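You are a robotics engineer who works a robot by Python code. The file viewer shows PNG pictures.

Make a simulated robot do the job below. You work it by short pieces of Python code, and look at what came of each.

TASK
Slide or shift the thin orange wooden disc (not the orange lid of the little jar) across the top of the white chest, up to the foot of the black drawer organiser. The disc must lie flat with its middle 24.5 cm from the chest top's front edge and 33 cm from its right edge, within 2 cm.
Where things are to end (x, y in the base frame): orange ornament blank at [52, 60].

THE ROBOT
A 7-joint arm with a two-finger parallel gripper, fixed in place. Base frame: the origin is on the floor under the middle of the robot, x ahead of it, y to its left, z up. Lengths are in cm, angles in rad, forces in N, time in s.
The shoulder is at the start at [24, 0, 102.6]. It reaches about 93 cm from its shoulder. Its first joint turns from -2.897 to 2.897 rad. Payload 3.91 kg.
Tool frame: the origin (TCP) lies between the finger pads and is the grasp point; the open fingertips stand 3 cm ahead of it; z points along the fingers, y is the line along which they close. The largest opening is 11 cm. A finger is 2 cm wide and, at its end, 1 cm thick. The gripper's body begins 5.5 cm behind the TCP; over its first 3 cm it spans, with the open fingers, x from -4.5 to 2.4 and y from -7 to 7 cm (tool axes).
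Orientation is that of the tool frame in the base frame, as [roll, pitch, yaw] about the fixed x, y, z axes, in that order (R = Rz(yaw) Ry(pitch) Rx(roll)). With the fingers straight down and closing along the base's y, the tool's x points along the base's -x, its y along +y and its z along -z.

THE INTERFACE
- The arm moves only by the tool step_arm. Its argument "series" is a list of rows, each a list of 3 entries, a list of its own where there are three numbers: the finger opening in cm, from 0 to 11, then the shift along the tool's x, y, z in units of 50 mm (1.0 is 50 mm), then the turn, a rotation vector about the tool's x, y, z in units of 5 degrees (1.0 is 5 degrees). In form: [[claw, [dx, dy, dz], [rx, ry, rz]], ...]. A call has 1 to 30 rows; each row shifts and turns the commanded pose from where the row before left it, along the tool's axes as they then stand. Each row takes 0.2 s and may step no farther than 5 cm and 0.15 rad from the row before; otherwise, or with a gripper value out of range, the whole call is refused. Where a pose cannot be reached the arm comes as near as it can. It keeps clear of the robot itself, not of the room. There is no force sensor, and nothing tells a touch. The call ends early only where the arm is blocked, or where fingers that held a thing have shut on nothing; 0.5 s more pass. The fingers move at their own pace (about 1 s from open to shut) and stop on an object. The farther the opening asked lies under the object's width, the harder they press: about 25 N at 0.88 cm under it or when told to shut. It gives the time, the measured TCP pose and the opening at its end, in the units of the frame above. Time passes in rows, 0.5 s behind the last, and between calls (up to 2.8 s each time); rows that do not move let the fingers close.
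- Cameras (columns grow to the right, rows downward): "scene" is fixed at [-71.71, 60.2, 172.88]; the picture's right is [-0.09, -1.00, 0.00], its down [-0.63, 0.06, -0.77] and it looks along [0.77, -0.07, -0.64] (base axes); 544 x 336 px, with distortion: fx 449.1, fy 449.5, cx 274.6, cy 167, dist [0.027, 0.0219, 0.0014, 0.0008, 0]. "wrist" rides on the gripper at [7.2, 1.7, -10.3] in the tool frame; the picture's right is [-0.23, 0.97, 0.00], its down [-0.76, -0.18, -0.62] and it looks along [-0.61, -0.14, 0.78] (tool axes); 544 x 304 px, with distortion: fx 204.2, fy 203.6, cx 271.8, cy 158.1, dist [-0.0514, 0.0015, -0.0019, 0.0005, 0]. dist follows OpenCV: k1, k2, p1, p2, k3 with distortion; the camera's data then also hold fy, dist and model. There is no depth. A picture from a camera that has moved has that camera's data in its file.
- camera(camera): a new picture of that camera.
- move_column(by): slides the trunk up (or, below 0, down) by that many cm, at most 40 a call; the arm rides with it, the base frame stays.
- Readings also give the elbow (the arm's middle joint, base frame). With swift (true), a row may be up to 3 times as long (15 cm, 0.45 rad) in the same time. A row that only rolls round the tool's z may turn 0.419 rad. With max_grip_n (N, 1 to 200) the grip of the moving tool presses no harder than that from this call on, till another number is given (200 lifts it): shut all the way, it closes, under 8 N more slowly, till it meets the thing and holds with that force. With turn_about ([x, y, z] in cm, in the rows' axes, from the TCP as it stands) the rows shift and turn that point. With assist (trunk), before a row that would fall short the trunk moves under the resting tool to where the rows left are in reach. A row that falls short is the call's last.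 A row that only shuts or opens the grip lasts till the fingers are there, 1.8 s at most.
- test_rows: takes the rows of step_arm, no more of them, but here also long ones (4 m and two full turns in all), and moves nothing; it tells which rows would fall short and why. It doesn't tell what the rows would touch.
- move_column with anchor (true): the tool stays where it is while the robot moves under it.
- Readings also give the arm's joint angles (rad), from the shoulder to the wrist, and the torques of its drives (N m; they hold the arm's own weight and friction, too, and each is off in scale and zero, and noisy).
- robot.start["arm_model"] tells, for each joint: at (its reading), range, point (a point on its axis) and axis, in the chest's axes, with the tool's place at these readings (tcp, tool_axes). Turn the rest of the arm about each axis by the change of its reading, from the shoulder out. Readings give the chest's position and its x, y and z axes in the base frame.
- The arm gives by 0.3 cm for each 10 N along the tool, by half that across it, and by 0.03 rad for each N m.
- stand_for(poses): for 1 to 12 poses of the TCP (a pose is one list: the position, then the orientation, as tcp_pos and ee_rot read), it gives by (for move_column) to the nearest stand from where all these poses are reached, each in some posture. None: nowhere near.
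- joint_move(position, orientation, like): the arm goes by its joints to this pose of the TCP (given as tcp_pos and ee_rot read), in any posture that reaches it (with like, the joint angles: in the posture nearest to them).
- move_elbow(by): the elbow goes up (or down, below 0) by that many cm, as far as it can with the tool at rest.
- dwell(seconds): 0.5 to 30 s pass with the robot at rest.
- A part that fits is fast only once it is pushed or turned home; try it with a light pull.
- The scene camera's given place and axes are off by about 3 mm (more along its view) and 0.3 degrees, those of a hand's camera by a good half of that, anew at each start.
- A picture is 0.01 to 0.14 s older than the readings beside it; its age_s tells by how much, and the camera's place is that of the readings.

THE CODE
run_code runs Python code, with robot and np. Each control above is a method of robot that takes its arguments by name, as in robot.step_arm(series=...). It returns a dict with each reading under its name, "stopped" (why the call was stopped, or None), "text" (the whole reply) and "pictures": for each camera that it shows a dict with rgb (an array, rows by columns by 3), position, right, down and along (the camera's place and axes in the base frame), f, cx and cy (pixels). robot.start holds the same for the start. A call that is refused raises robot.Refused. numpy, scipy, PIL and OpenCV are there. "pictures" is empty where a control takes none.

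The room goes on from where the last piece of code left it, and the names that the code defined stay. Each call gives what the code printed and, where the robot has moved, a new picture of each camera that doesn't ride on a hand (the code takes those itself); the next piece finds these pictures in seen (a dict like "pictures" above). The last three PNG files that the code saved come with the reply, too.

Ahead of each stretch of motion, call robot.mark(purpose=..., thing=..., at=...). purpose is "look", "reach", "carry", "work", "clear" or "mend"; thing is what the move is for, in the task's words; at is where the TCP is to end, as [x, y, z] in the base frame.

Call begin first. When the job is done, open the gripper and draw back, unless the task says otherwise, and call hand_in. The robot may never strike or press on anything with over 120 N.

Request:
begin()

```text
The code runs in /workdir/runs/start0.
t: 0.0
tcp_pos: [7.24, 38.11, 103.54]
ee_rot: [3.14, 0.001, -3.14]
opening: 11.0
joint angles: [-0.941, 1.897, -1.208, 1.932, -1.129, 1.773, -0.162]
joint torques: [-0.43, 9.92, 6.83, -4.59, 0.3, -0.1, -0.02]
elbow: [41.07, 29.05, 115.23]
trunk travel left (down, up): [-54.1, 14.2]
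chest position: [13.96, -0.01, 102.61]
chest axes: [[1.0, 0.0004, 0.0], [-0.0004, 1.0, 0.0], [0.0, 0.0, 1.0]]
at 0 s; pictures: scene
```

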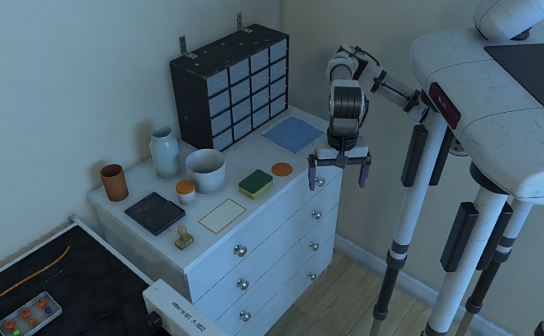

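```python
from PIL import Image
import cv2
print(robot.start.keys())
for k,v in robot.start.items():
    if k!='pictures': print(k,v)
s=robot.camera(camera='scene'); w=robot.camera(camera='wrist')
S=s['pictures']['scene']; W=w['pictures']['wrist']
for p in (S,W): print({k:v for k,v in p.items() if k!='rgb'})
Image.fromarray(S['rgb']).resize((1632,1008),Image.LANCZOS).save('s.png')
Image.fromarray(W['rgb']).resize((1632,912),Image.LANCZOS).save('w.png')
```

```text
dict_keys(['stopped', 'text', 't', 'tcp_pos', 'ee_rot', 'opening', 'joint angles', 'joint torques', 'elbow', 'trunk travel left (down, up)', 'chest position', 'chest axes', 'pictures', 'arm_model'])
stopped None
text t: 0.0
tcp_pos: [7.24, 38.11, 103.54]
ee_rot: [3.14, 0.001, -3.14]
opening: 11.0
joint angles: [-0.941, 1.897, -1.208, 1.932, -1.129, 1.773, -0.162]
joint torques: [-0.43, 9.92, 6.83, -4.59, 0.3, -0.1, -0.02]
elbow: [41.07, 29.05, 115.23]
trunk travel left (down, up): [-54.1, 14.2]
chest position: [13.96, -0.01, 102.61]
chest axes: [[1.0, 0.0004, 0.0], [-0.0004, 1.0, 0.0], [0.0, 0.0, 1.0]]
t 0.0
tcp_pos [7.24, 38.11, 103.54]
ee_rot [3.14, 0.001, -3.14]
opening 11.0
joint angles [-0.941, 1.897, -1.208, 1.932, -1.129, 1.773, -0.162]
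joint torques [-0.43, 9.92, 6.83, -4.59, 0.3, -0.1, -0.02]
elbow [41.07, 29.05, 115.23]
trunk travel left (down, up) [-54.1, 14.2]
chest position [13.96, -0.01, 102.61]
chest axes [[1.0, 0.0004, 0.0], [-0.0004, 1.0, 0.0], [0.0, 0.0, 1.0]]
arm_model {'at': [-0.94073, 1.897, -1.20812, 1.93295, -1.12905, 1.77291, -0.16284], 'range': [[-2.86234, 2.86234], [-1.15192, 2.16421], [-2.56563, 2.56563], [0.03491, 2.56563], [-2.86234, 2.86234], [-2.00713, 2.00713], [-3.00197, 3.00197]], 'point': [[10.0, 0.0, 10.0], [10.0, 0.0, 0.0], [16.03, 8.27, 3.46], [27.19, 29.17, 12.72], [16.87, 34.09, 16.51], [-6.8, 37.96, 21.43], [-6.8, 37.96, 14.43]], 'axis': [[0.0, 0.0, -1.0], [0.8079, -0.5893, 0.0], [0.5582, 0.7653, 0.3204], [0.1101, -0.4511, 0.8856], [-0.9668, 0.1582, 0.2008], [-0.1615, -0.9869, 0.0], [0.0, 0.0, -1.0]], 'slides': [False, False, False, False, False, False, False], 'tcp': [-6.8, 37.96, 0.93], 'tool_axes': [[-1.0, -0.0007, 0.0], [-0.0007, 1.0, 0.0], [0.0, 0.0, -1.0]]}
{'position': array([-71.71,  60.2 , 172.88]), 'right': array([-0.0867, -0.9962,  0.    ]), 'down': array([-0.6339,  0.0552, -0.7714]), 'along': array([ 0.7685, -0.0669, -0.6363]), 'f': 449.1, 'cx': 274.6, 'cy': 167.0, 'fy': 449.5, 'dist': array([0.027 , 0.0219, 0.0014, 0.0008, 0.    ]), 'model': 'radial', 'age_s': 0.053}
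{'position': array([6.0000e-02, 3.9740e+01, 1.1405e+02]), 'right': array([ 2.273e-01,  9.738e-01, -2.000e-04]), 'down': array([ 0.7613, -0.1775,  0.6236]), 'along': array([ 0.6072, -0.1419, -0.7818]), 'f': 204.2, 'cx': 271.8, 'cy': 158.1, 'fy': 203.6, 'dist': array([-0.0514,  0.0015, -0.0019,  0.0005,  0.    ]), 'model': 'radial', 'age_s': 0.052}
at 0 s; pictures: s.png, w.png
```

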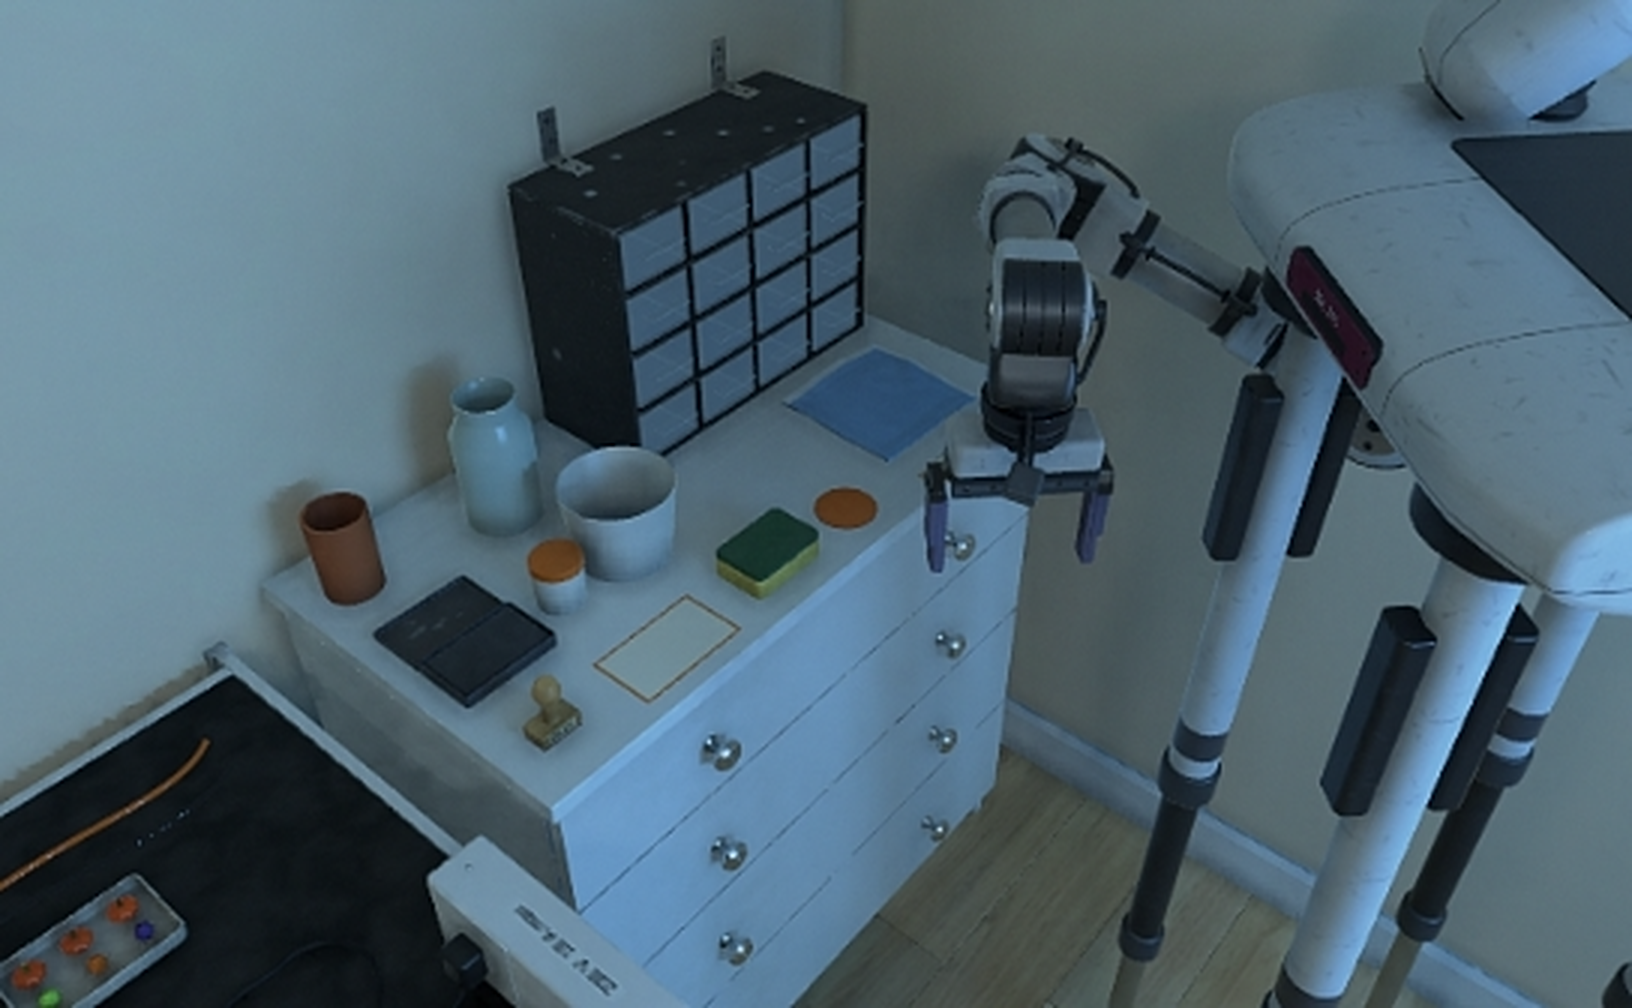

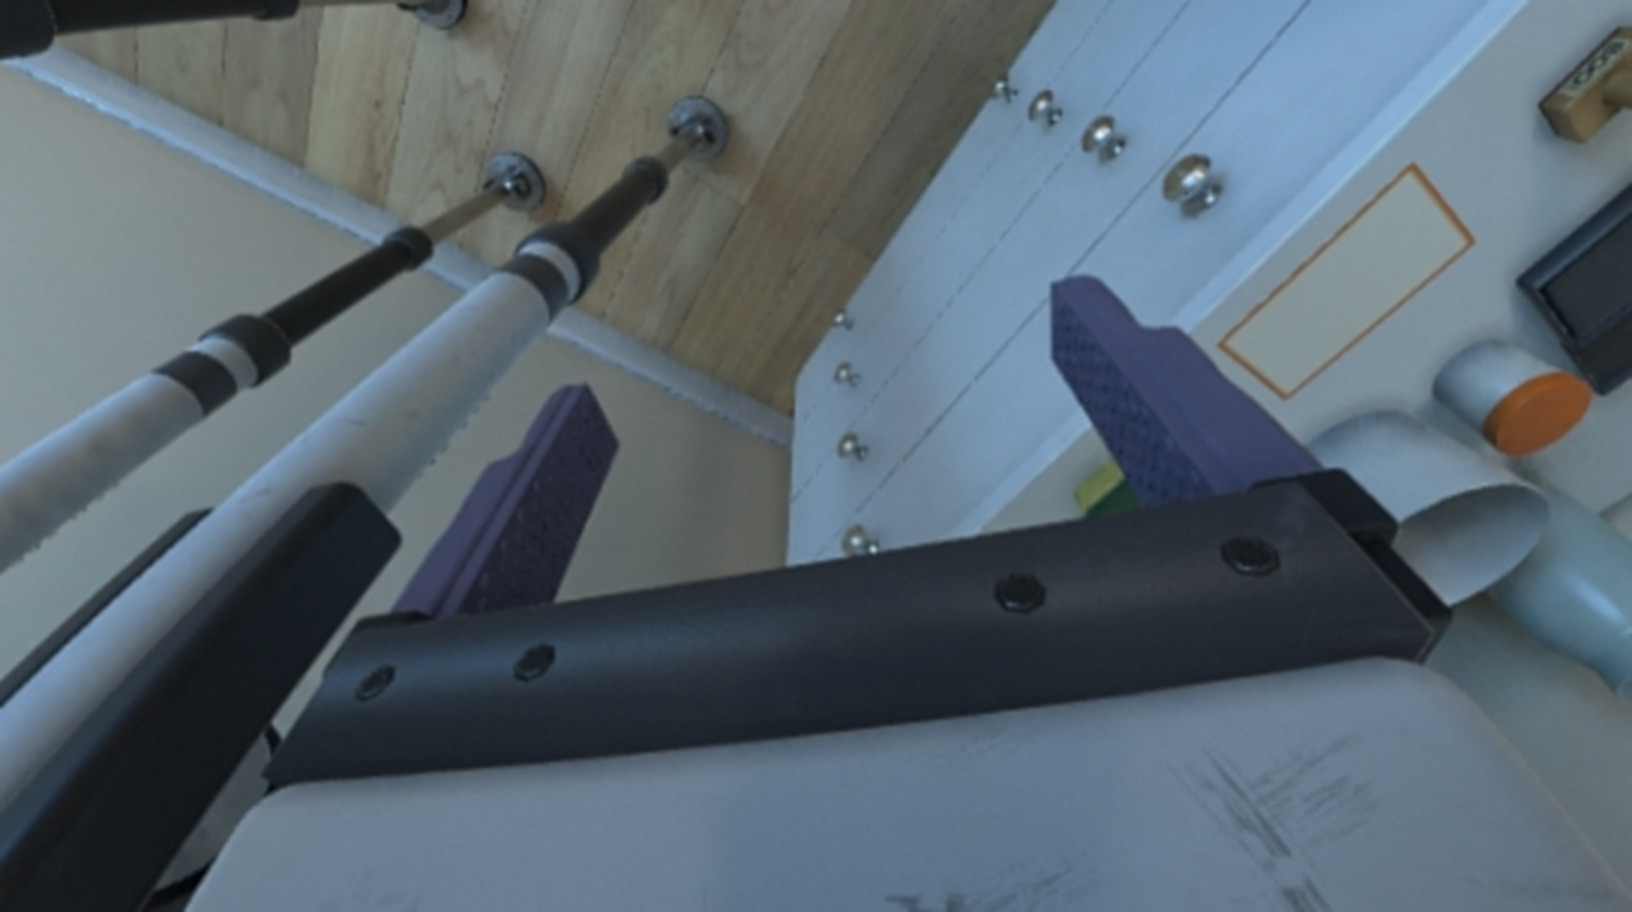

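```python
def ray(P,u,v):
    K=np.array([[P['f'],0,P['cx']],[0,P['fy'],P['cy']],[0,0,1]])
    x,y=cv2.undistortPoints(np.array([[[u,v]]],float),K,np.array(P['dist']))[0,0]
    d=x*np.array(P['right'])+y*np.array(P['down'])+np.array(P['along'])
    return np.array(P['position'],float),d/np.linalg.norm(d)
def onz(P,u,v,z):
    o,d=ray(P,u,v); return o+d*(z-o[2])/d[2]
def tri(rs):
    A=sum(np.eye(3)-np.outer(d,d) for o,d in rs); b=sum((np.eye(3)-np.outer(d,d))@o for o,d in rs)
    p=np.linalg.solve(A,b); return p,[np.linalg.norm(np.cross(p-o,d)) for o,d in rs]
def proj(P,p):
    K=np.array([[P['f'],0,P['cx']],[0,P['fy'],P['cy']],[0,0,1]])
    q=(np.atleast_2d(p)-P['position'])@np.array([P['right'],P['down'],P['along']]).T
    return cv2.projectPoints(q.astype(float),np.zeros(3),np.zeros(3),K,np.array(P['dist']))[0][:,0]
f3=lambda u,v:((u+.5)/3-.5,(v+.5)/3-.5)
np.set_printoptions(precision=2,suppress=True)
for a,b in [((648,702),(1413,164)),((595,665),(1474,241)),((688,595),(1286,399)),((740,628),(1220,345)),((556,558),(1542,412)),((724,751),(1187,178))]:
    print(tri([ray(S,*f3(*a)),ray(W,*f3(*b))]))
def crop(P,box,k,name):
    im=Image.fromarray(P['rgb']).crop(box); im.resize((im.width*k,im.height*k),Image.BICUBIC).save(name)
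crop(S,(200,90,360,220),8,'c.png')
```

```text
(array([13.13, 69.09, 80.07]), [np.float64(0.006065827705345547), np.float64(0.0060658277053314315)])
(array([18.21, 74.14, 80.17]), [np.float64(0.058961496533092544), np.float64(0.05896149653308177)])
(array([27.16, 65.34, 80.07]), [np.float64(0.08363217896657936), np.float64(0.08363217896654969)])
(array([22.18, 60.34, 79.88]), [np.float64(0.03288581802584028), np.float64(0.03288581802585896)])
(array([27.51, 77.7 , 85.52]), [np.float64(0.04192760211795682), np.float64(0.041927602117970926)])
(array([15.15, 62.37, 69.81]), [np.float64(0.2731445316485432), np.float64(0.27314453164853797)])
at 0 s; pictures: c.png
```

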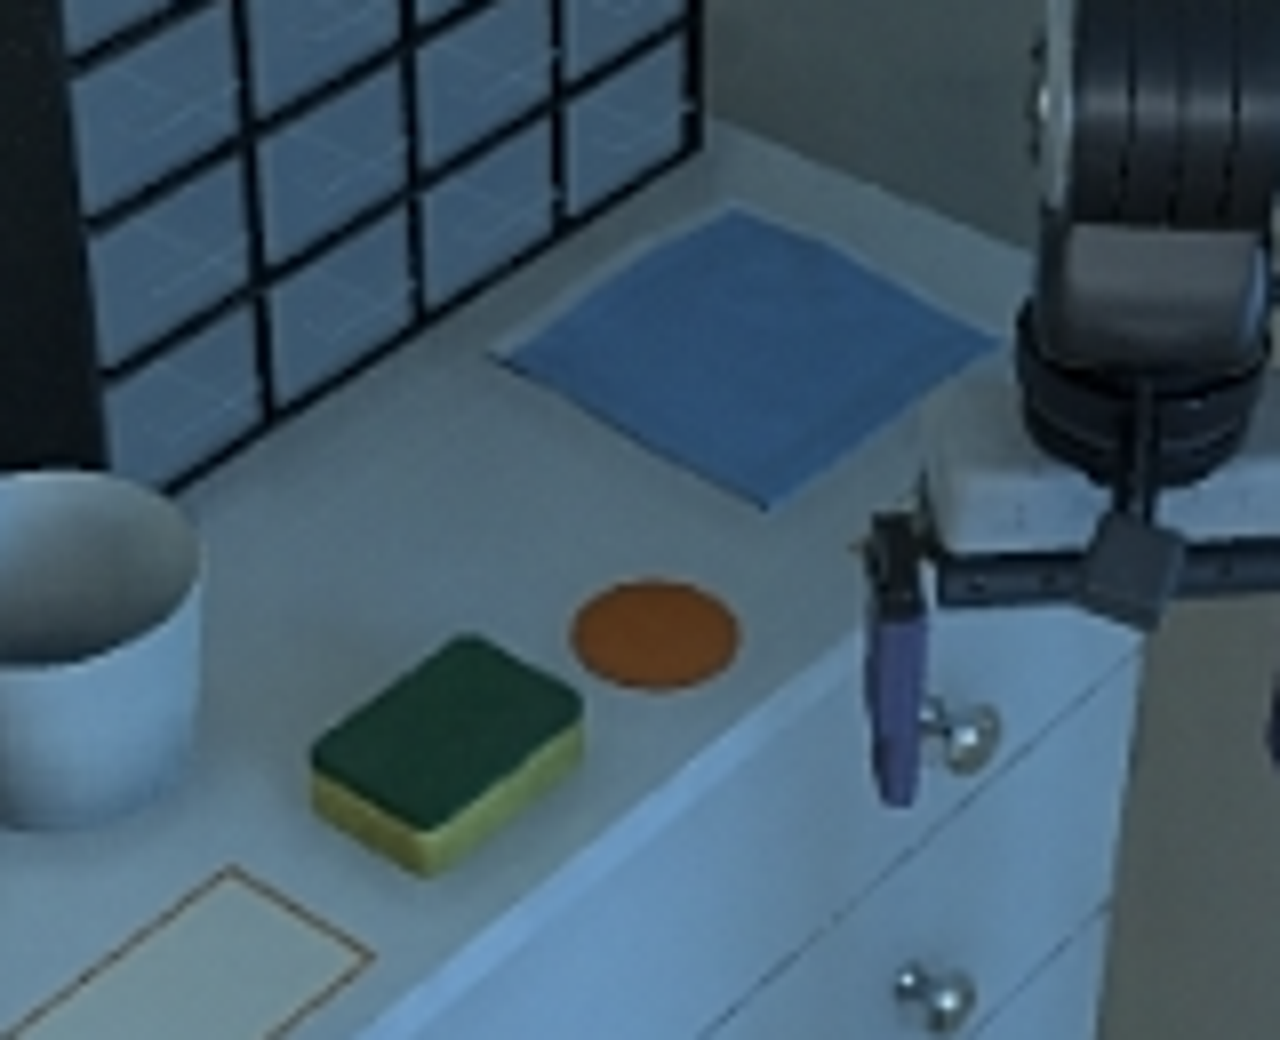

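```python
f8=lambda u,v:(200+(u+.5)/8-.5,90+(v+.5)/8-.5)
Z=80.0
for n,uv,z in [('disc c',(655,634),80.2),('disc l',(570,634),80.2),('disc r',(741,634),80.2),('disc t',(655,578),80.2),('disc b',(655,690),80.0),
 ('org a',(170,497),Z),('org b',(703,152),Z),('cloth',(490,355),Z),('cloth',(767,512),Z),('cloth',(1000,343),Z),('cloth',(735,203),Z),
 ('sponge',(427,880),Z),('sponge',(585,760),Z),('sponge',(312,808),Z),('sponge top',(585,700),83),('sponge top',(470,630),83),
 ('front',(362,1030),Z),('front',(860,628),Z),('right',(715,118),Z),('right',(1030,250),Z)]:
    print(n,onz(S,*f8(*uv),z))
for n,uv in [('FL',(553,808)),('BL',(262,583))]: print(n,onz(S,*f3(*uv),Z))
def ortho(P,x0,x1,y0,y1,z,k,name,marks=()):
    xs=np.arange(x0,x1,1/k); ys=np.arange(y1,y0,-1/k)
    X,Y=np.meshgrid(xs,ys); pts=np.c_[X.ravel(),Y.ravel(),np.full(X.size,z)]
    uv=proj(P,pts).reshape(*X.shape,2).astype(np.float32)
    q=(pts-P['position'])@np.array([P['right'],P['down'],P['along']]).T
    bad=((q[:,2]<=0)|(np.hypot(q[:,0],q[:,1])>2.2*q[:,2])).reshape(X.shape)
    uv[bad]=-100
    im=cv2.remap(P['rgb'],uv[...,0],uv[...,1],cv2.INTER_CUBIC)
    im=np.clip(im*1.4,0,255).astype(np.uint8)
    for m in marks: cv2.drawMarker(im,(int((m[0]-x0)*k),int((y1-m[1])*k)),(255,0,0),cv2.MARKER_CROSS,14,1)
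    if name: Image.fromarray(im).save(name)
    return im
ortho(S,0,100,10,110,80,10,'o.png',[(52,60)]);
```

```text
disc c [39.12 48.34 80.2 ]
disc l [39.42 51.75 80.2 ]
disc r [38.82 44.88 80.2 ]
disc t [42.7  47.98 80.2 ]
disc b [35.9  48.65 80.  ]
org a [50.17 67.89 80.  ]
org b [75.31 42.43 80.  ]
cloth [59.35 53.73 80.  ]
cloth [46.95 42.82 80.  ]
cloth [58.29 30.92 80.  ]
cloth [70.71 41.41 80.  ]
sponge [25.82 58.21 80.  ]
sponge [32.   51.77 80.  ]
sponge [30.16 62.38 80.  ]
sponge top [32.08 51.75 83.  ]
sponge top [36.64 55.89 83.  ]
front [18.31 60.9  80.  ]
front [39.02 40.   80.  ]
right [78.34 41.51 80.  ]
right [65.55 28.25 80.  ]
FL [ 1.91 76.93 80.  ]
BL [ 32.69 107.93  80.  ]
at 0 s; pictures: o.png
```

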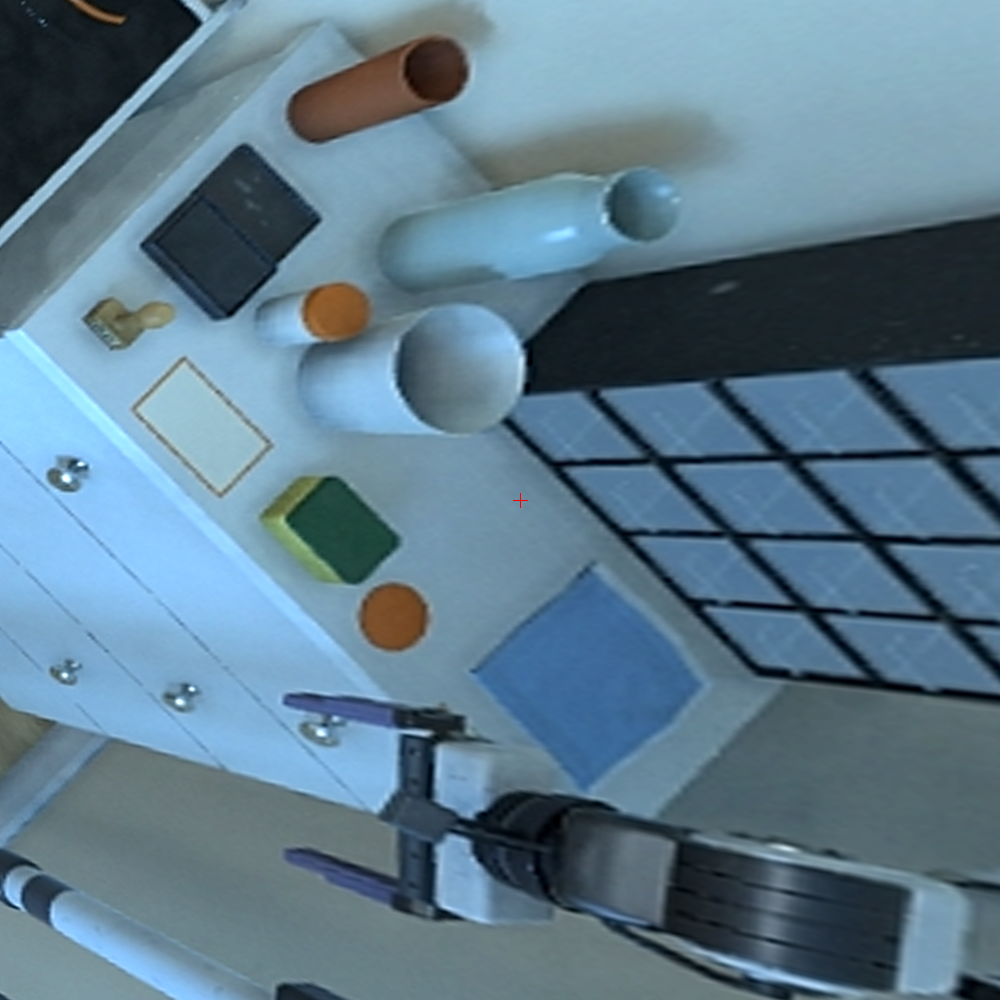

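```python
from scipy.spatial.transform import Rotation as Rot
n=np.array([1,1,0])/2**.5; t=np.array([1,-1,0])/2**.5
nt=lambda p:np.array([p@n,p@t,p[2]])
xy=lambda a,b,z:a*n+b*t+np.array([0,0,z])
for uv in [(1005,737),(1150,828),(1300,925)]: print('skirt',nt(onz(S,*f3(*uv),0)))
for uv in [(100,75),(380,205),(780,412)]: print('skirtW',nt(onz(W,*f3(*uv),0)))
# organiser top
for uv in [(617,233),(866,103)]:
    o,d=ray(S,*f3(*uv)); print('org top',nt(o+d*(83.4-o@n)/(d@n)))
def Rof(e): return Rot.from_euler('xyz',e)
Rg=Rof([np.pi,0,-3*np.pi/4])
def rows_from(p0,R0,ps,Rs,cl):
    rows=[];p=np.array(p0,float);R=R0
    for q,Q,c in zip(ps,Rs,cl):
        rows.append([float(c),(R.inv().apply(q-p)/5).tolist(),((R.inv()*Q).as_rotvec()/np.radians(5)).tolist()]); p=q;R=Q
    return rows
p0=np.array(robot.start['tcp_pos']);R0=Rof(robot.start['ee_rot'])
ps=[xy(56.3,-6.4,93),xy(56.3,-6.4,83.1),xy(75.6,-6,83.1),xy(70,-6,95)]
r=robot.test_rows(series=rows_from(p0,R0,ps,[Rg]*4,[3]*4)); print(r)
```

```text
skirt [64.3  39.53  0.  ]
skirt [36.83 38.83  0.  ]
skirt [11.84 37.79  0.  ]
skirtW [-71.92  40.     0.  ]
skirtW [-24.08  37.8    0.  ]
skirtW [59.91 38.27  0.  ]
org top [ 83.4  -15.81 109.39]
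org top [ 83.4   23.02 109.92]
{'stopped': None, 'text': 'every row is in reach', 'every row is in reach': '', 'pictures': {}}
at 0 s; pictures: scene
```

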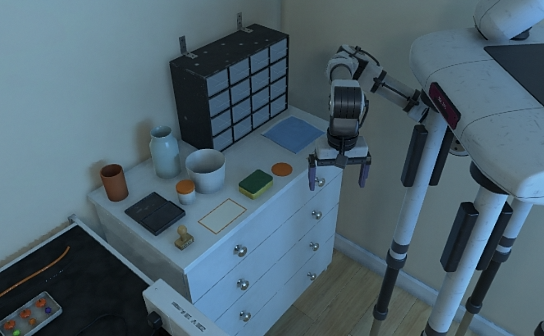

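```python
from scipy.spatial.transform import Slerp
def ease(N): 
    u=np.arange(1,N+1)/N; return .5-.5*np.cos(np.pi*u)
goal=xy(54.5,-6.6,89.5)
e=ease(13)
ps=[]
for a in e:
    q=p0+(goal-p0)*a; q[2]=p0[2]+(goal[2]-p0[2])*a**1.7; ps.append(q)
sl=Slerp([0,1],Rot.concatenate([R0,Rg]))
rows=rows_from(p0,R0,ps,[sl(a) for a in e],11+(3.6-11)*e)
robot.mark(purpose='reach',thing='thin orange wooden disc',at=goal.tolist())
r=robot.step_arm(series=rows); print(r['text'])
cmd_p,cmd_R=goal,Rg
W1=robot.camera(camera='wrist')['pictures']['wrist']
Image.fromarray(W1['rgb']).resize((1632,912),Image.LANCZOS).save('w.png')
ortho(W1,20,70,25,75,80,20,'o.png',[(52,60),(39.2,48.3)]);
print(goal)
```

```text
t: 3.1
tcp_pos: [33.92, 42.97, 89.42]
ee_rot: [3.14, -0.001, -2.355]
opening: 3.69
joint angles: [-0.339, 1.628, -1.414, 2.007, -1.45, 1.686, -1.569]
joint torques: [0.16, 11.09, 7.23, -1.85, 0.26, -0.07, -0.07]
elbow: [56.68, 15.14, 105.36]
joints allow a turn about the tool's z of: [4.712, -1.396]
trunk travel left (down, up): [-54.1, 14.2]
chest position: [13.95, -0.02, 102.61]
chest axes: [[1.0, -0.0001, 0.0001], [0.0001, 1.0, 0.0], [-0.0001, 0.0, 1.0]]
[33.87 43.2  89.5 ]
at 3 s; pictures: scene, w.png, o.png
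```

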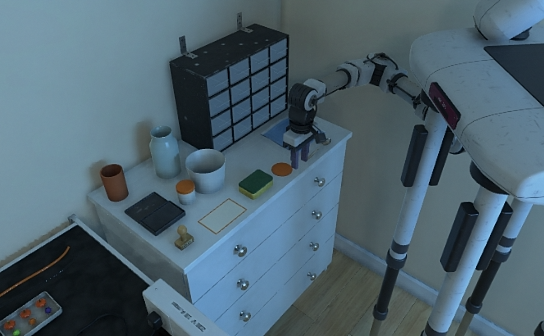

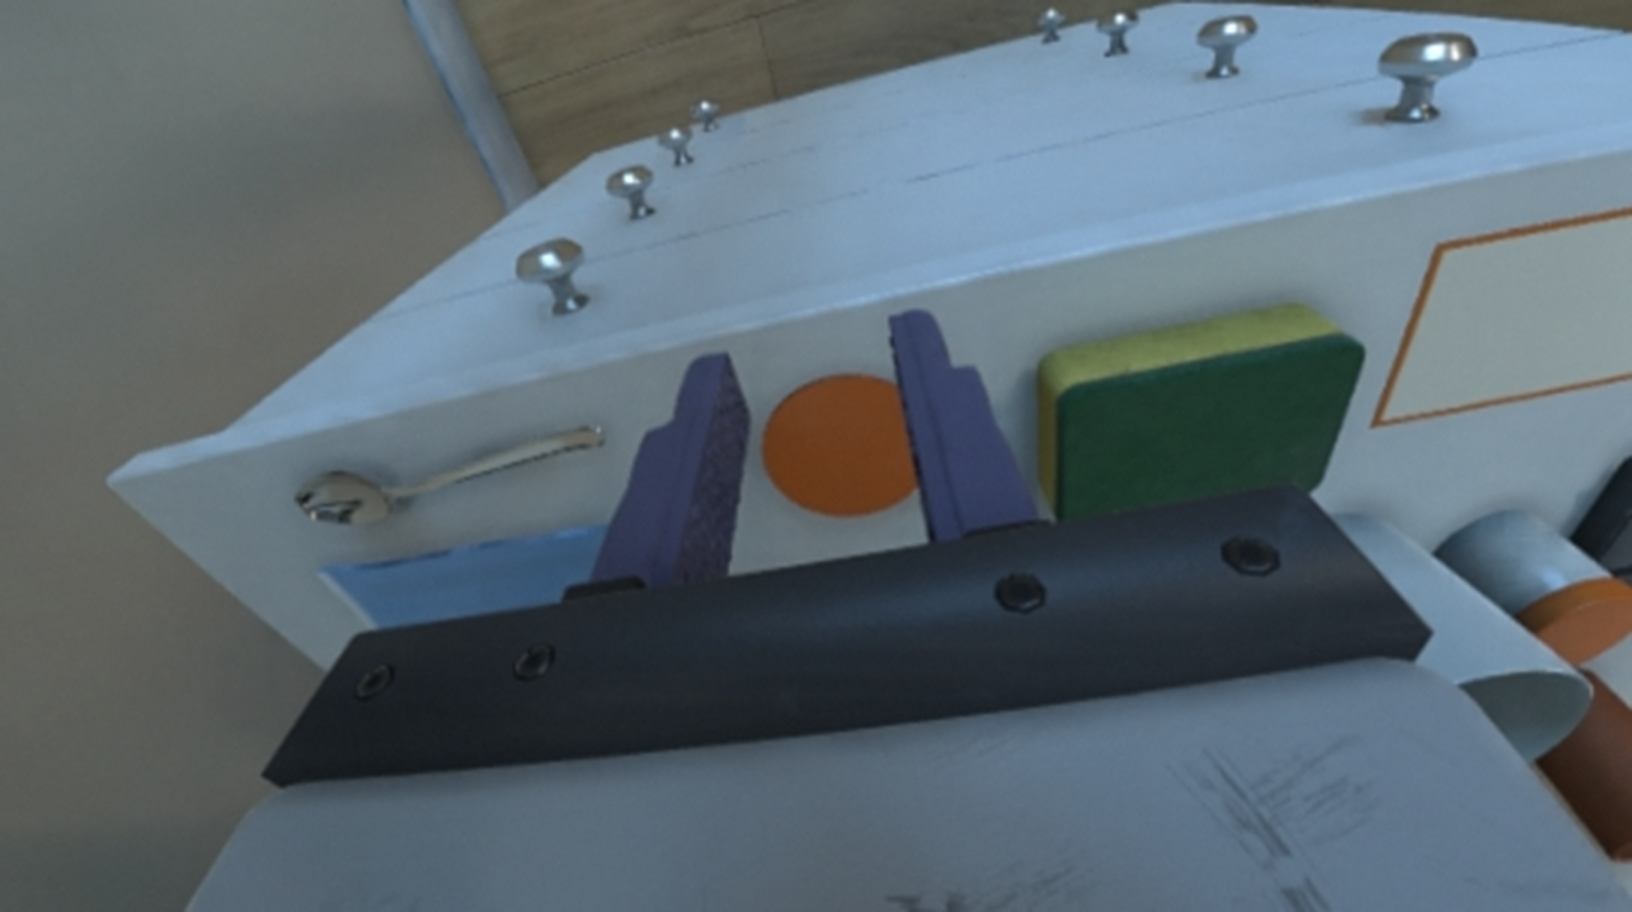

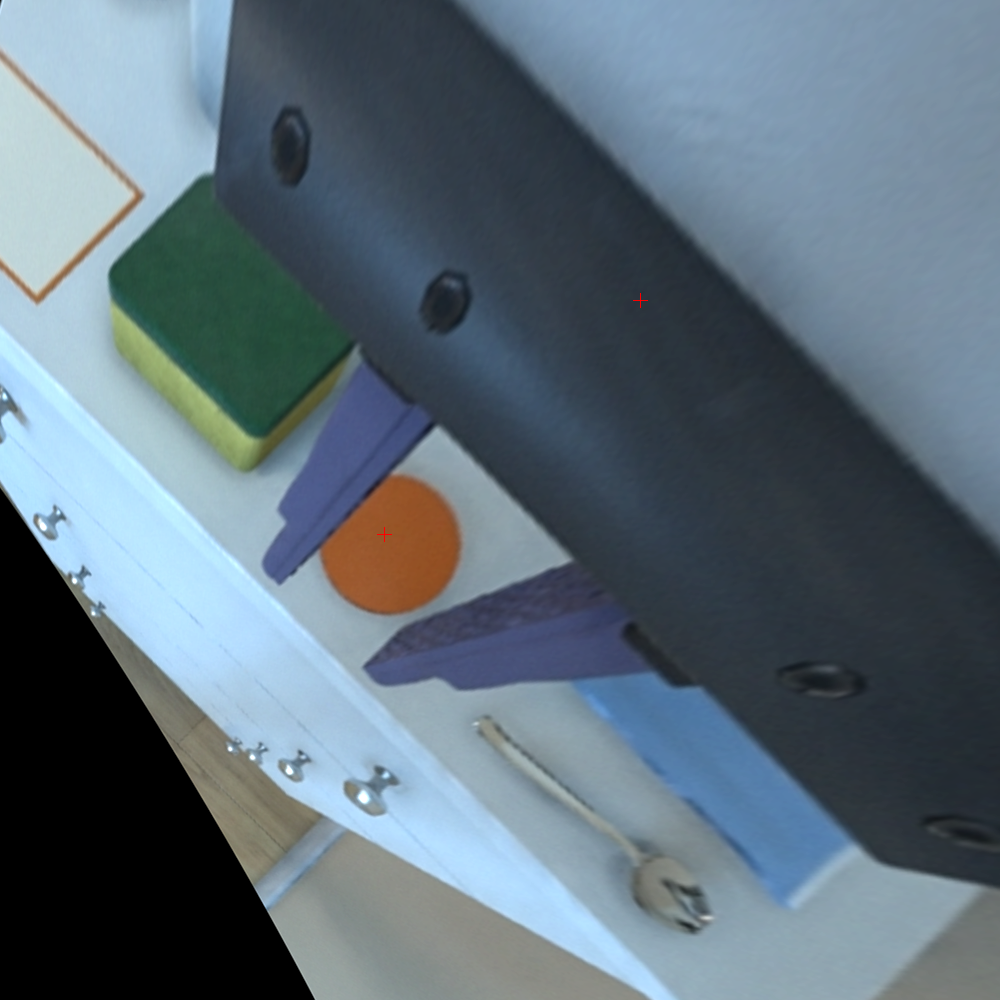

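```python
c=robot.camera(camera='wrist'); print(c['text']); print(W1['position'])
W1=c['pictures']['wrist']; print(W1['position'])
S1=robot.camera(camera='scene')['pictures']['scene']
for a,b,c_ in [((688,595),(1286,399),(1373,427)),((740,628),(1220,345),(1438,245))]:
    print(tri([ray(W,*f3(*b)),ray(W1,*f3(*c_))]), tri([ray(S,*f3(*a)),ray(W1,*f3(*c_))]))
for uv in [(108,482),(400,412),(650,352),(1000,275),(1300,208),(1600,156),(200,562),(320,665)]:
    print(uv,nt(onz(W1,*f3(*uv),80)))
def discfit(P,z,c0,k=20):
    im=ortho(P,c0[0]-6,c0[0]+6,c0[1]-6,c0[1]+6,z,k,None).astype(float)
    sc=im[...,0]-im[...,2]
    hi=np.percentile(sc,95); lo=np.median(sc[sc<0]); m=(sc>(hi+lo)/2).astype(np.uint8)
    cn=max(cv2.findContours(m,cv2.RETR_EXTERNAL,cv2.CHAIN_APPROX_NONE)[0],key=len)[:,0]
    pts=np.c_[c0[0]-6+cn[:,0]/k,c0[1]+6-cn[:,1]/k]
    rng=np.random.default_rng(0);best=None
    fit=lambda q:(lambda s:(s[:2],np.sqrt(s[2]+s[:2]@s[:2])))(np.linalg.lstsq(np.c_[2*q,np.ones(len(q))],(q**2).sum(1),rcond=None)[0])
    for i in range(600):
        c,r_=fit(pts[rng.choice(len(pts),3,replace=False)])
        if not 3<r_<4: continue
        inl=abs(np.linalg.norm(pts-c,axis=1)-r_)<.08
        if best is None or inl.sum()>best.sum(): best=inl
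    c,r_=fit(pts[best]); return c,nt(np.r_[c,z]),round(r_,2),best.mean()
for z in (80,80.2,80.4): print(discfit(W1,z,(39.3,48)),discfit(S1,z,(39.3,48)))
crop(W1,(210,80,370,190),9,'c.png'); crop(S1,(240,100,370,200),10,'c2.png')
```

```text
taken
[27.79 38.98 99.86]
[27.79 38.98 99.86]
(array([27.16, 65.3 , 80.11]), [np.float64(0.07240080174698553), np.float64(0.07240080174699429)]) (array([27.13, 65.33, 80.  ]), [np.float64(0.006688689330270376), np.float64(0.0066886893302677535)])
(array([21.9 , 59.99, 80.15]), [np.float64(0.1928915672912831), np.float64(0.19289156729127419)]) (array([21.87, 60.19, 79.93]), [np.float64(0.19489196586053262), np.float64(0.1948919658605372)])
(108, 482) [55.78 27.12 80.  ]
(400, 412) [55.84 10.83 80.  ]
(650, 352) [55.75  0.18 80.  ]
(1000, 275) [ 55.74 -12.2   80.  ]
(1300, 208) [ 55.55 -21.77  80.  ]
(1600, 156) [ 55.7  -31.61  80.  ]
(200, 562) [61.1  27.02 80.  ]
(320, 665) [69.93 27.14 80.  ]
(array([39.5 , 47.82]), array([61.74, -5.89, 80.  ]), np.float64(3.48), np.float64(0.8092643051771117)) (array([39.36, 48.3 ]), array([61.98, -6.32, 80.  ]), np.float64(3.35), np.float64(1.0))
(array([39.37, 47.74]), array([61.6 , -5.92, 80.2 ]), np.float64(3.44), np.float64(0.8011049723756906)) (array([39.12, 48.32]), array([61.83, -6.51, 80.2 ]), np.float64(3.34), np.float64(1.0))
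(array([39.26, 47.65]), array([61.45, -5.93, 80.4 ]), np.float64(3.41), np.float64(0.8033240997229917)) (array([38.88, 48.35]), array([61.68, -6.69, 80.4 ]), np.float64(3.34), np.float64(1.0))
at 3 s; pictures: c.png, c2.png
```

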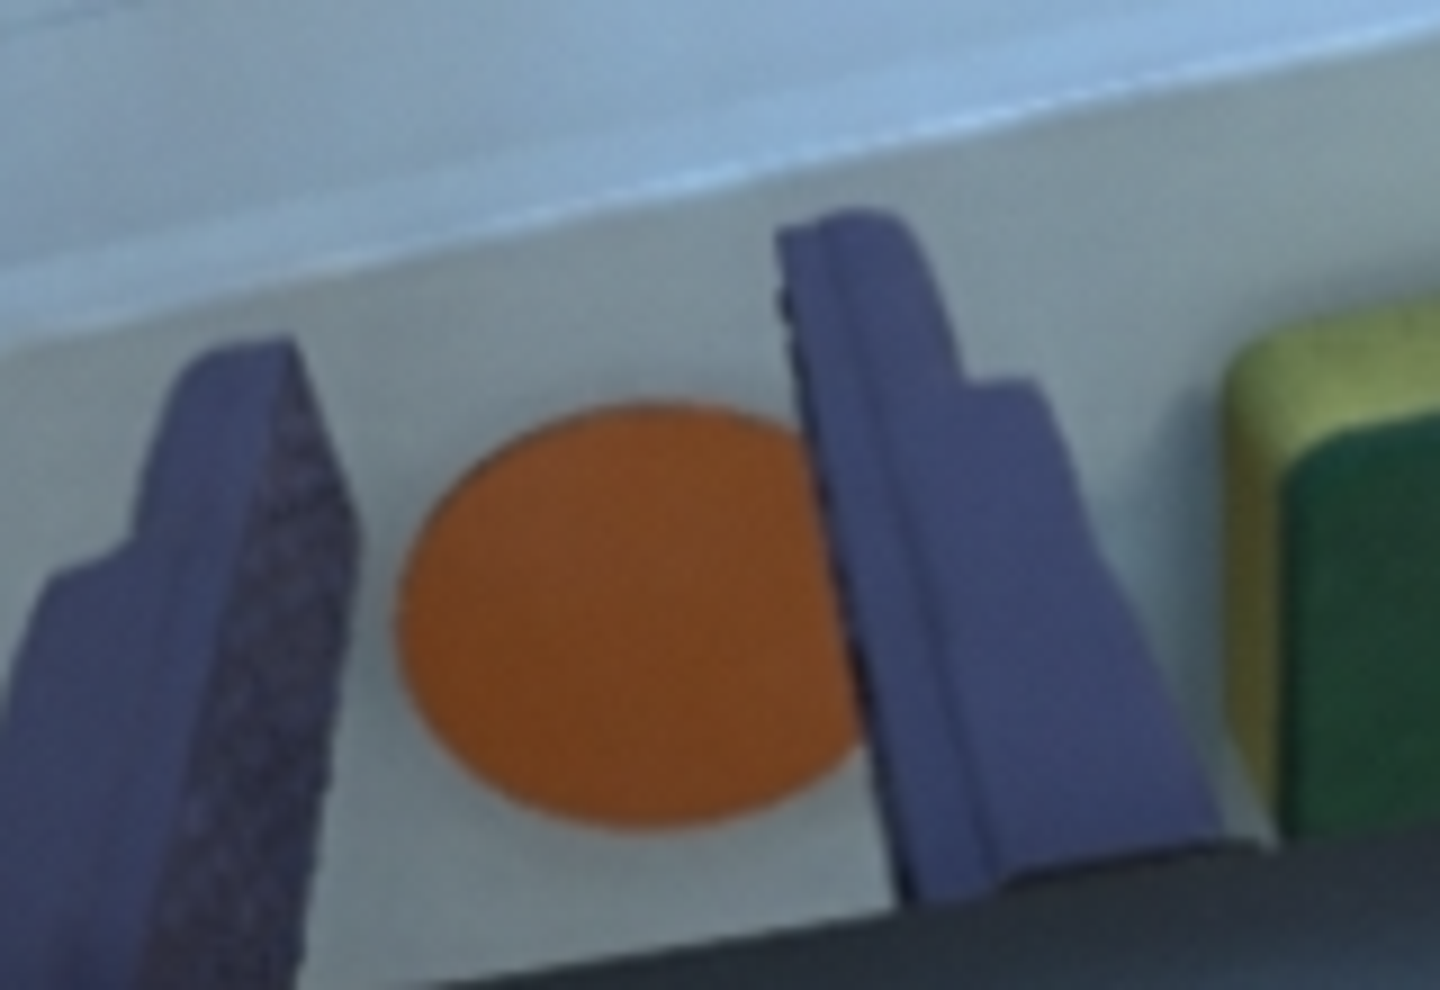

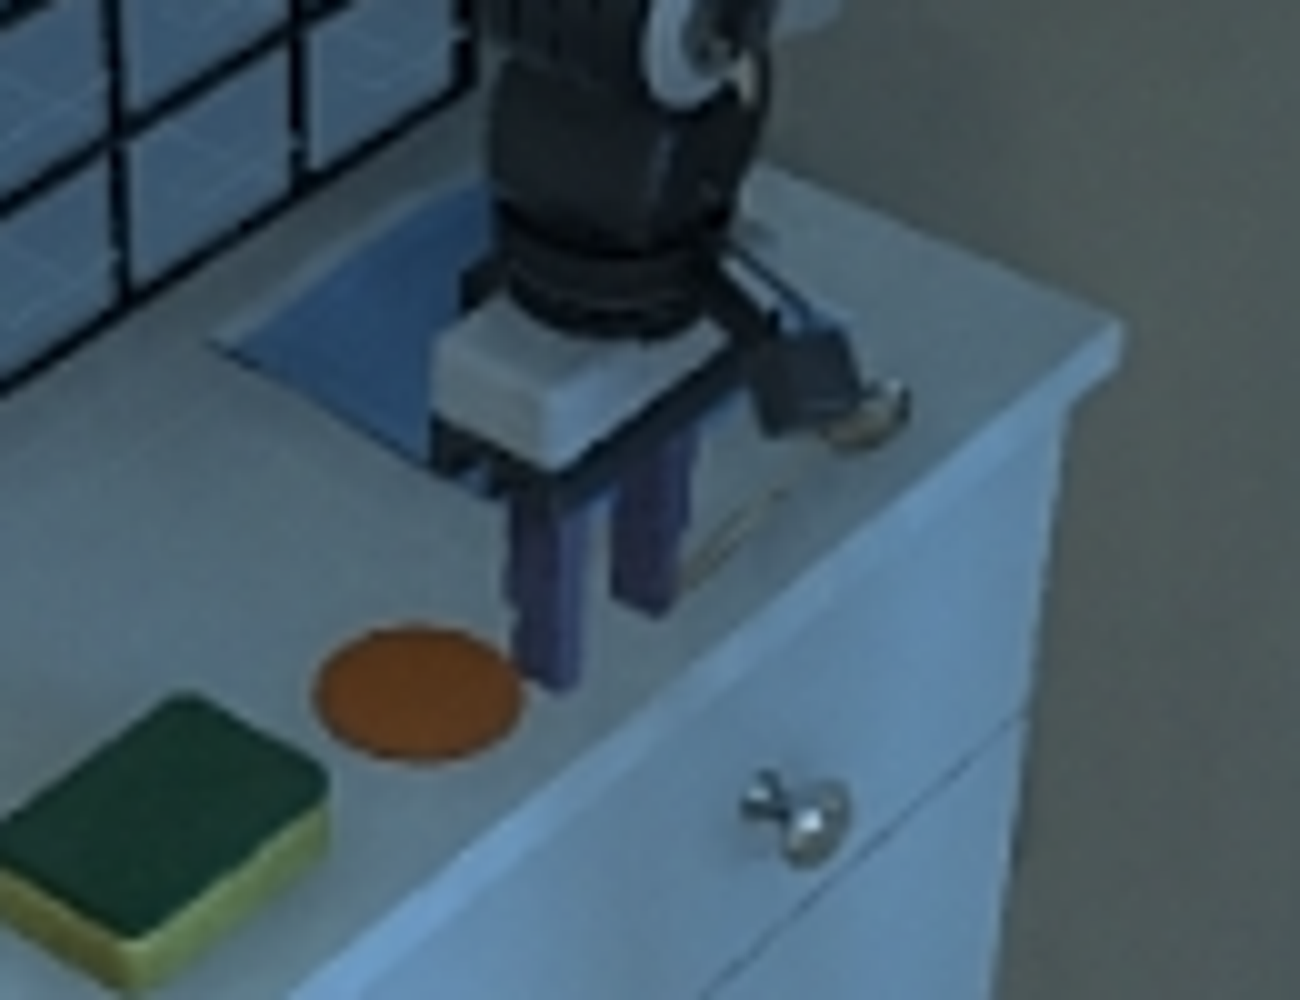

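```python
goal=xy(56.6,-6.0,83.12)
e=ease(7)
ps=[]
for a in e:
    q=cmd_p+(goal-cmd_p)*(1-(1-a)**1.8); q[2]=cmd_p[2]+(goal[2]-cmd_p[2])*a; ps.append(q)
robot.mark(purpose='reach',thing='thin orange wooden disc',at=goal.tolist())
r=robot.step_arm(series=rows_from(cmd_p,Rg,ps,[Rg]*7,[3.6]*7)); print(r['text']); print(goal,nt(np.array(r['tcp_pos'])))
cmd_p=goal
W2=robot.camera(camera='wrist')['pictures']['wrist']
Image.fromarray(W2['rgb']).resize((1632,912),Image.LANCZOS).save('w.png')
for z in (80,80.2,80.4): print(discfit(W1,z,(39.3,48)),discfit(W2,z,(39.3,48)))
crop(W2,(200,80,360,200),9,'c.png')
```

```text
t: 5.0
tcp_pos: [35.66, 43.87, 83.07]
ee_rot: [3.139, 0.001, -2.357]
opening: 3.69
joint angles: [-0.323, 1.555, -1.536, 1.977, -1.571, 1.607, -1.627]
joint torques: [-0.28, 10.82, 7.35, -1.12, 0.26, -0.18, 0.01]
elbow: [56.99, 14.59, 101.75]
joints allow a turn about the tool's z of: [4.538, -1.222]
trunk travel left (down, up): [-54.1, 14.2]
chest position: [13.96, -0.02, 102.61]
chest axes: [[1.0, 0.0, 0.0], [0.0, 1.0, 0.0], [0.0, 0.0, 1.0]]
[35.78 44.26 83.12] [56.24 -5.81 83.07]
(array([39.5 , 47.82]), array([61.74, -5.89, 80.  ]), np.float64(3.48), np.float64(0.8092643051771117)) (array([37.85, 46.57]), array([59.69, -6.16, 80.  ]), np.float64(3.25), np.float64(0.09896729776247848))
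(array([39.37, 47.74]), array([61.6 , -5.92, 80.2 ]), np.float64(3.44), np.float64(0.8011049723756906)) (array([36.96, 47.05]), array([59.4 , -7.13, 80.2 ]), np.float64(3.95), np.float64(0.11830357142857142))
(array([39.26, 47.65]), array([61.45, -5.93, 80.4 ]), np.float64(3.41), np.float64(0.8033240997229917)) (array([37.37, 46.76]), array([59.49, -6.64, 80.4 ]), np.float64(3.56), np.float64(0.099601593625498))
at 5 s; pictures: scene, w.png, c.png
```

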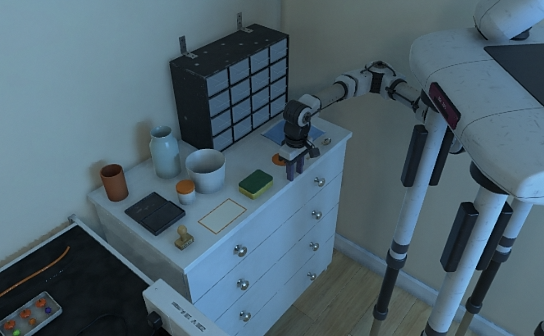

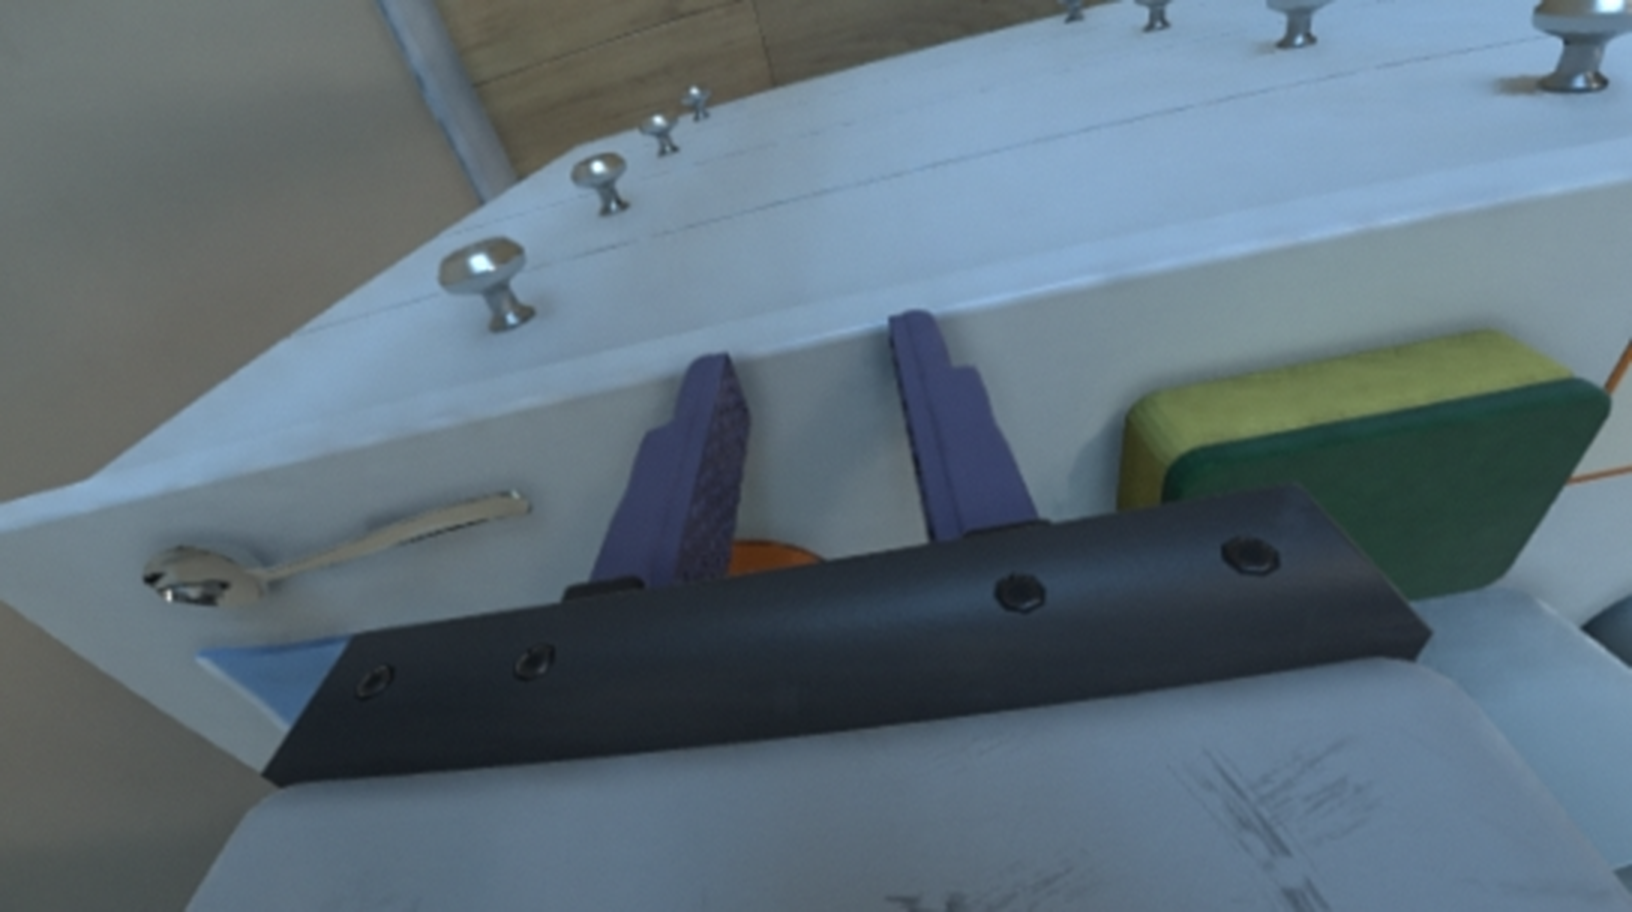

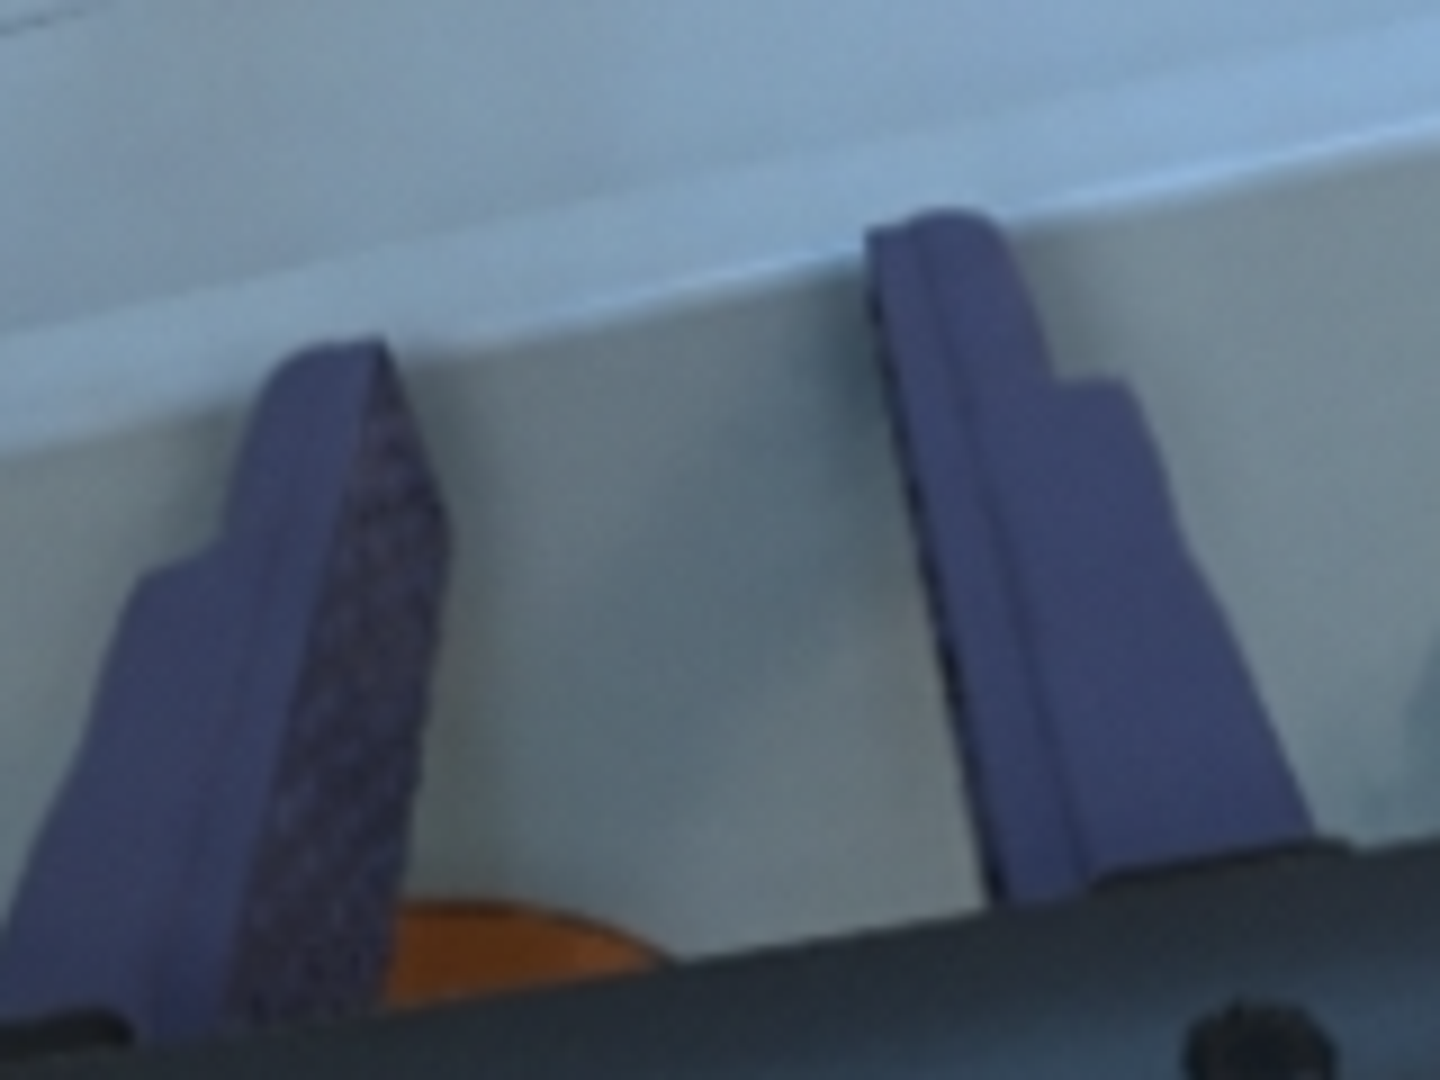

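```python
S2=robot.camera(camera='scene')['pictures']['scene']
W2=robot.camera(camera='wrist')['pictures']['wrist']
crop(S2,(240,100,370,200),10,'c2.png')
a=ortho(S2,30,60,38,68,80.2,25,None,[(52,60),(39.4,47.75)]); b=ortho(W2,30,60,38,68,80.2,25,None,[(52,60),(39.4,47.75)])
Image.fromarray(np.hstack([a,b])).save('o.png')
print(discfit(S2,80.2,(43,50)))
f9=lambda u,v:(200+(u+.5)/9-.5,80+(v+.5)/9-.5)
for uv in [(400,903),(470,900),(560,912),(620,932),(675,960),(380,337),(452,520),(865,232)]: print(uv,nt(onz(W2,*f9(*uv),80)))
```

```text
(array([44.35, 47.75]), array([65.13, -2.41, 80.2 ]), np.float64(3.43), np.float64(0.5086705202312138))
(400, 903) [61.46 -1.93 80.  ]
(470, 900) [61.58 -2.64 80.  ]
(560, 912) [61.96 -3.48 80.  ]
(620, 932) [62.38 -4.01 80.  ]
(675, 960) [62.91 -4.47 80.  ]
(380, 337) [55.37 -3.75 80.  ]
(452, 520) [57.17 -3.8  80.  ]
(865, 232) [55.37 -7.68 80.  ]
at 5 s; pictures: c2.png, o.png
```

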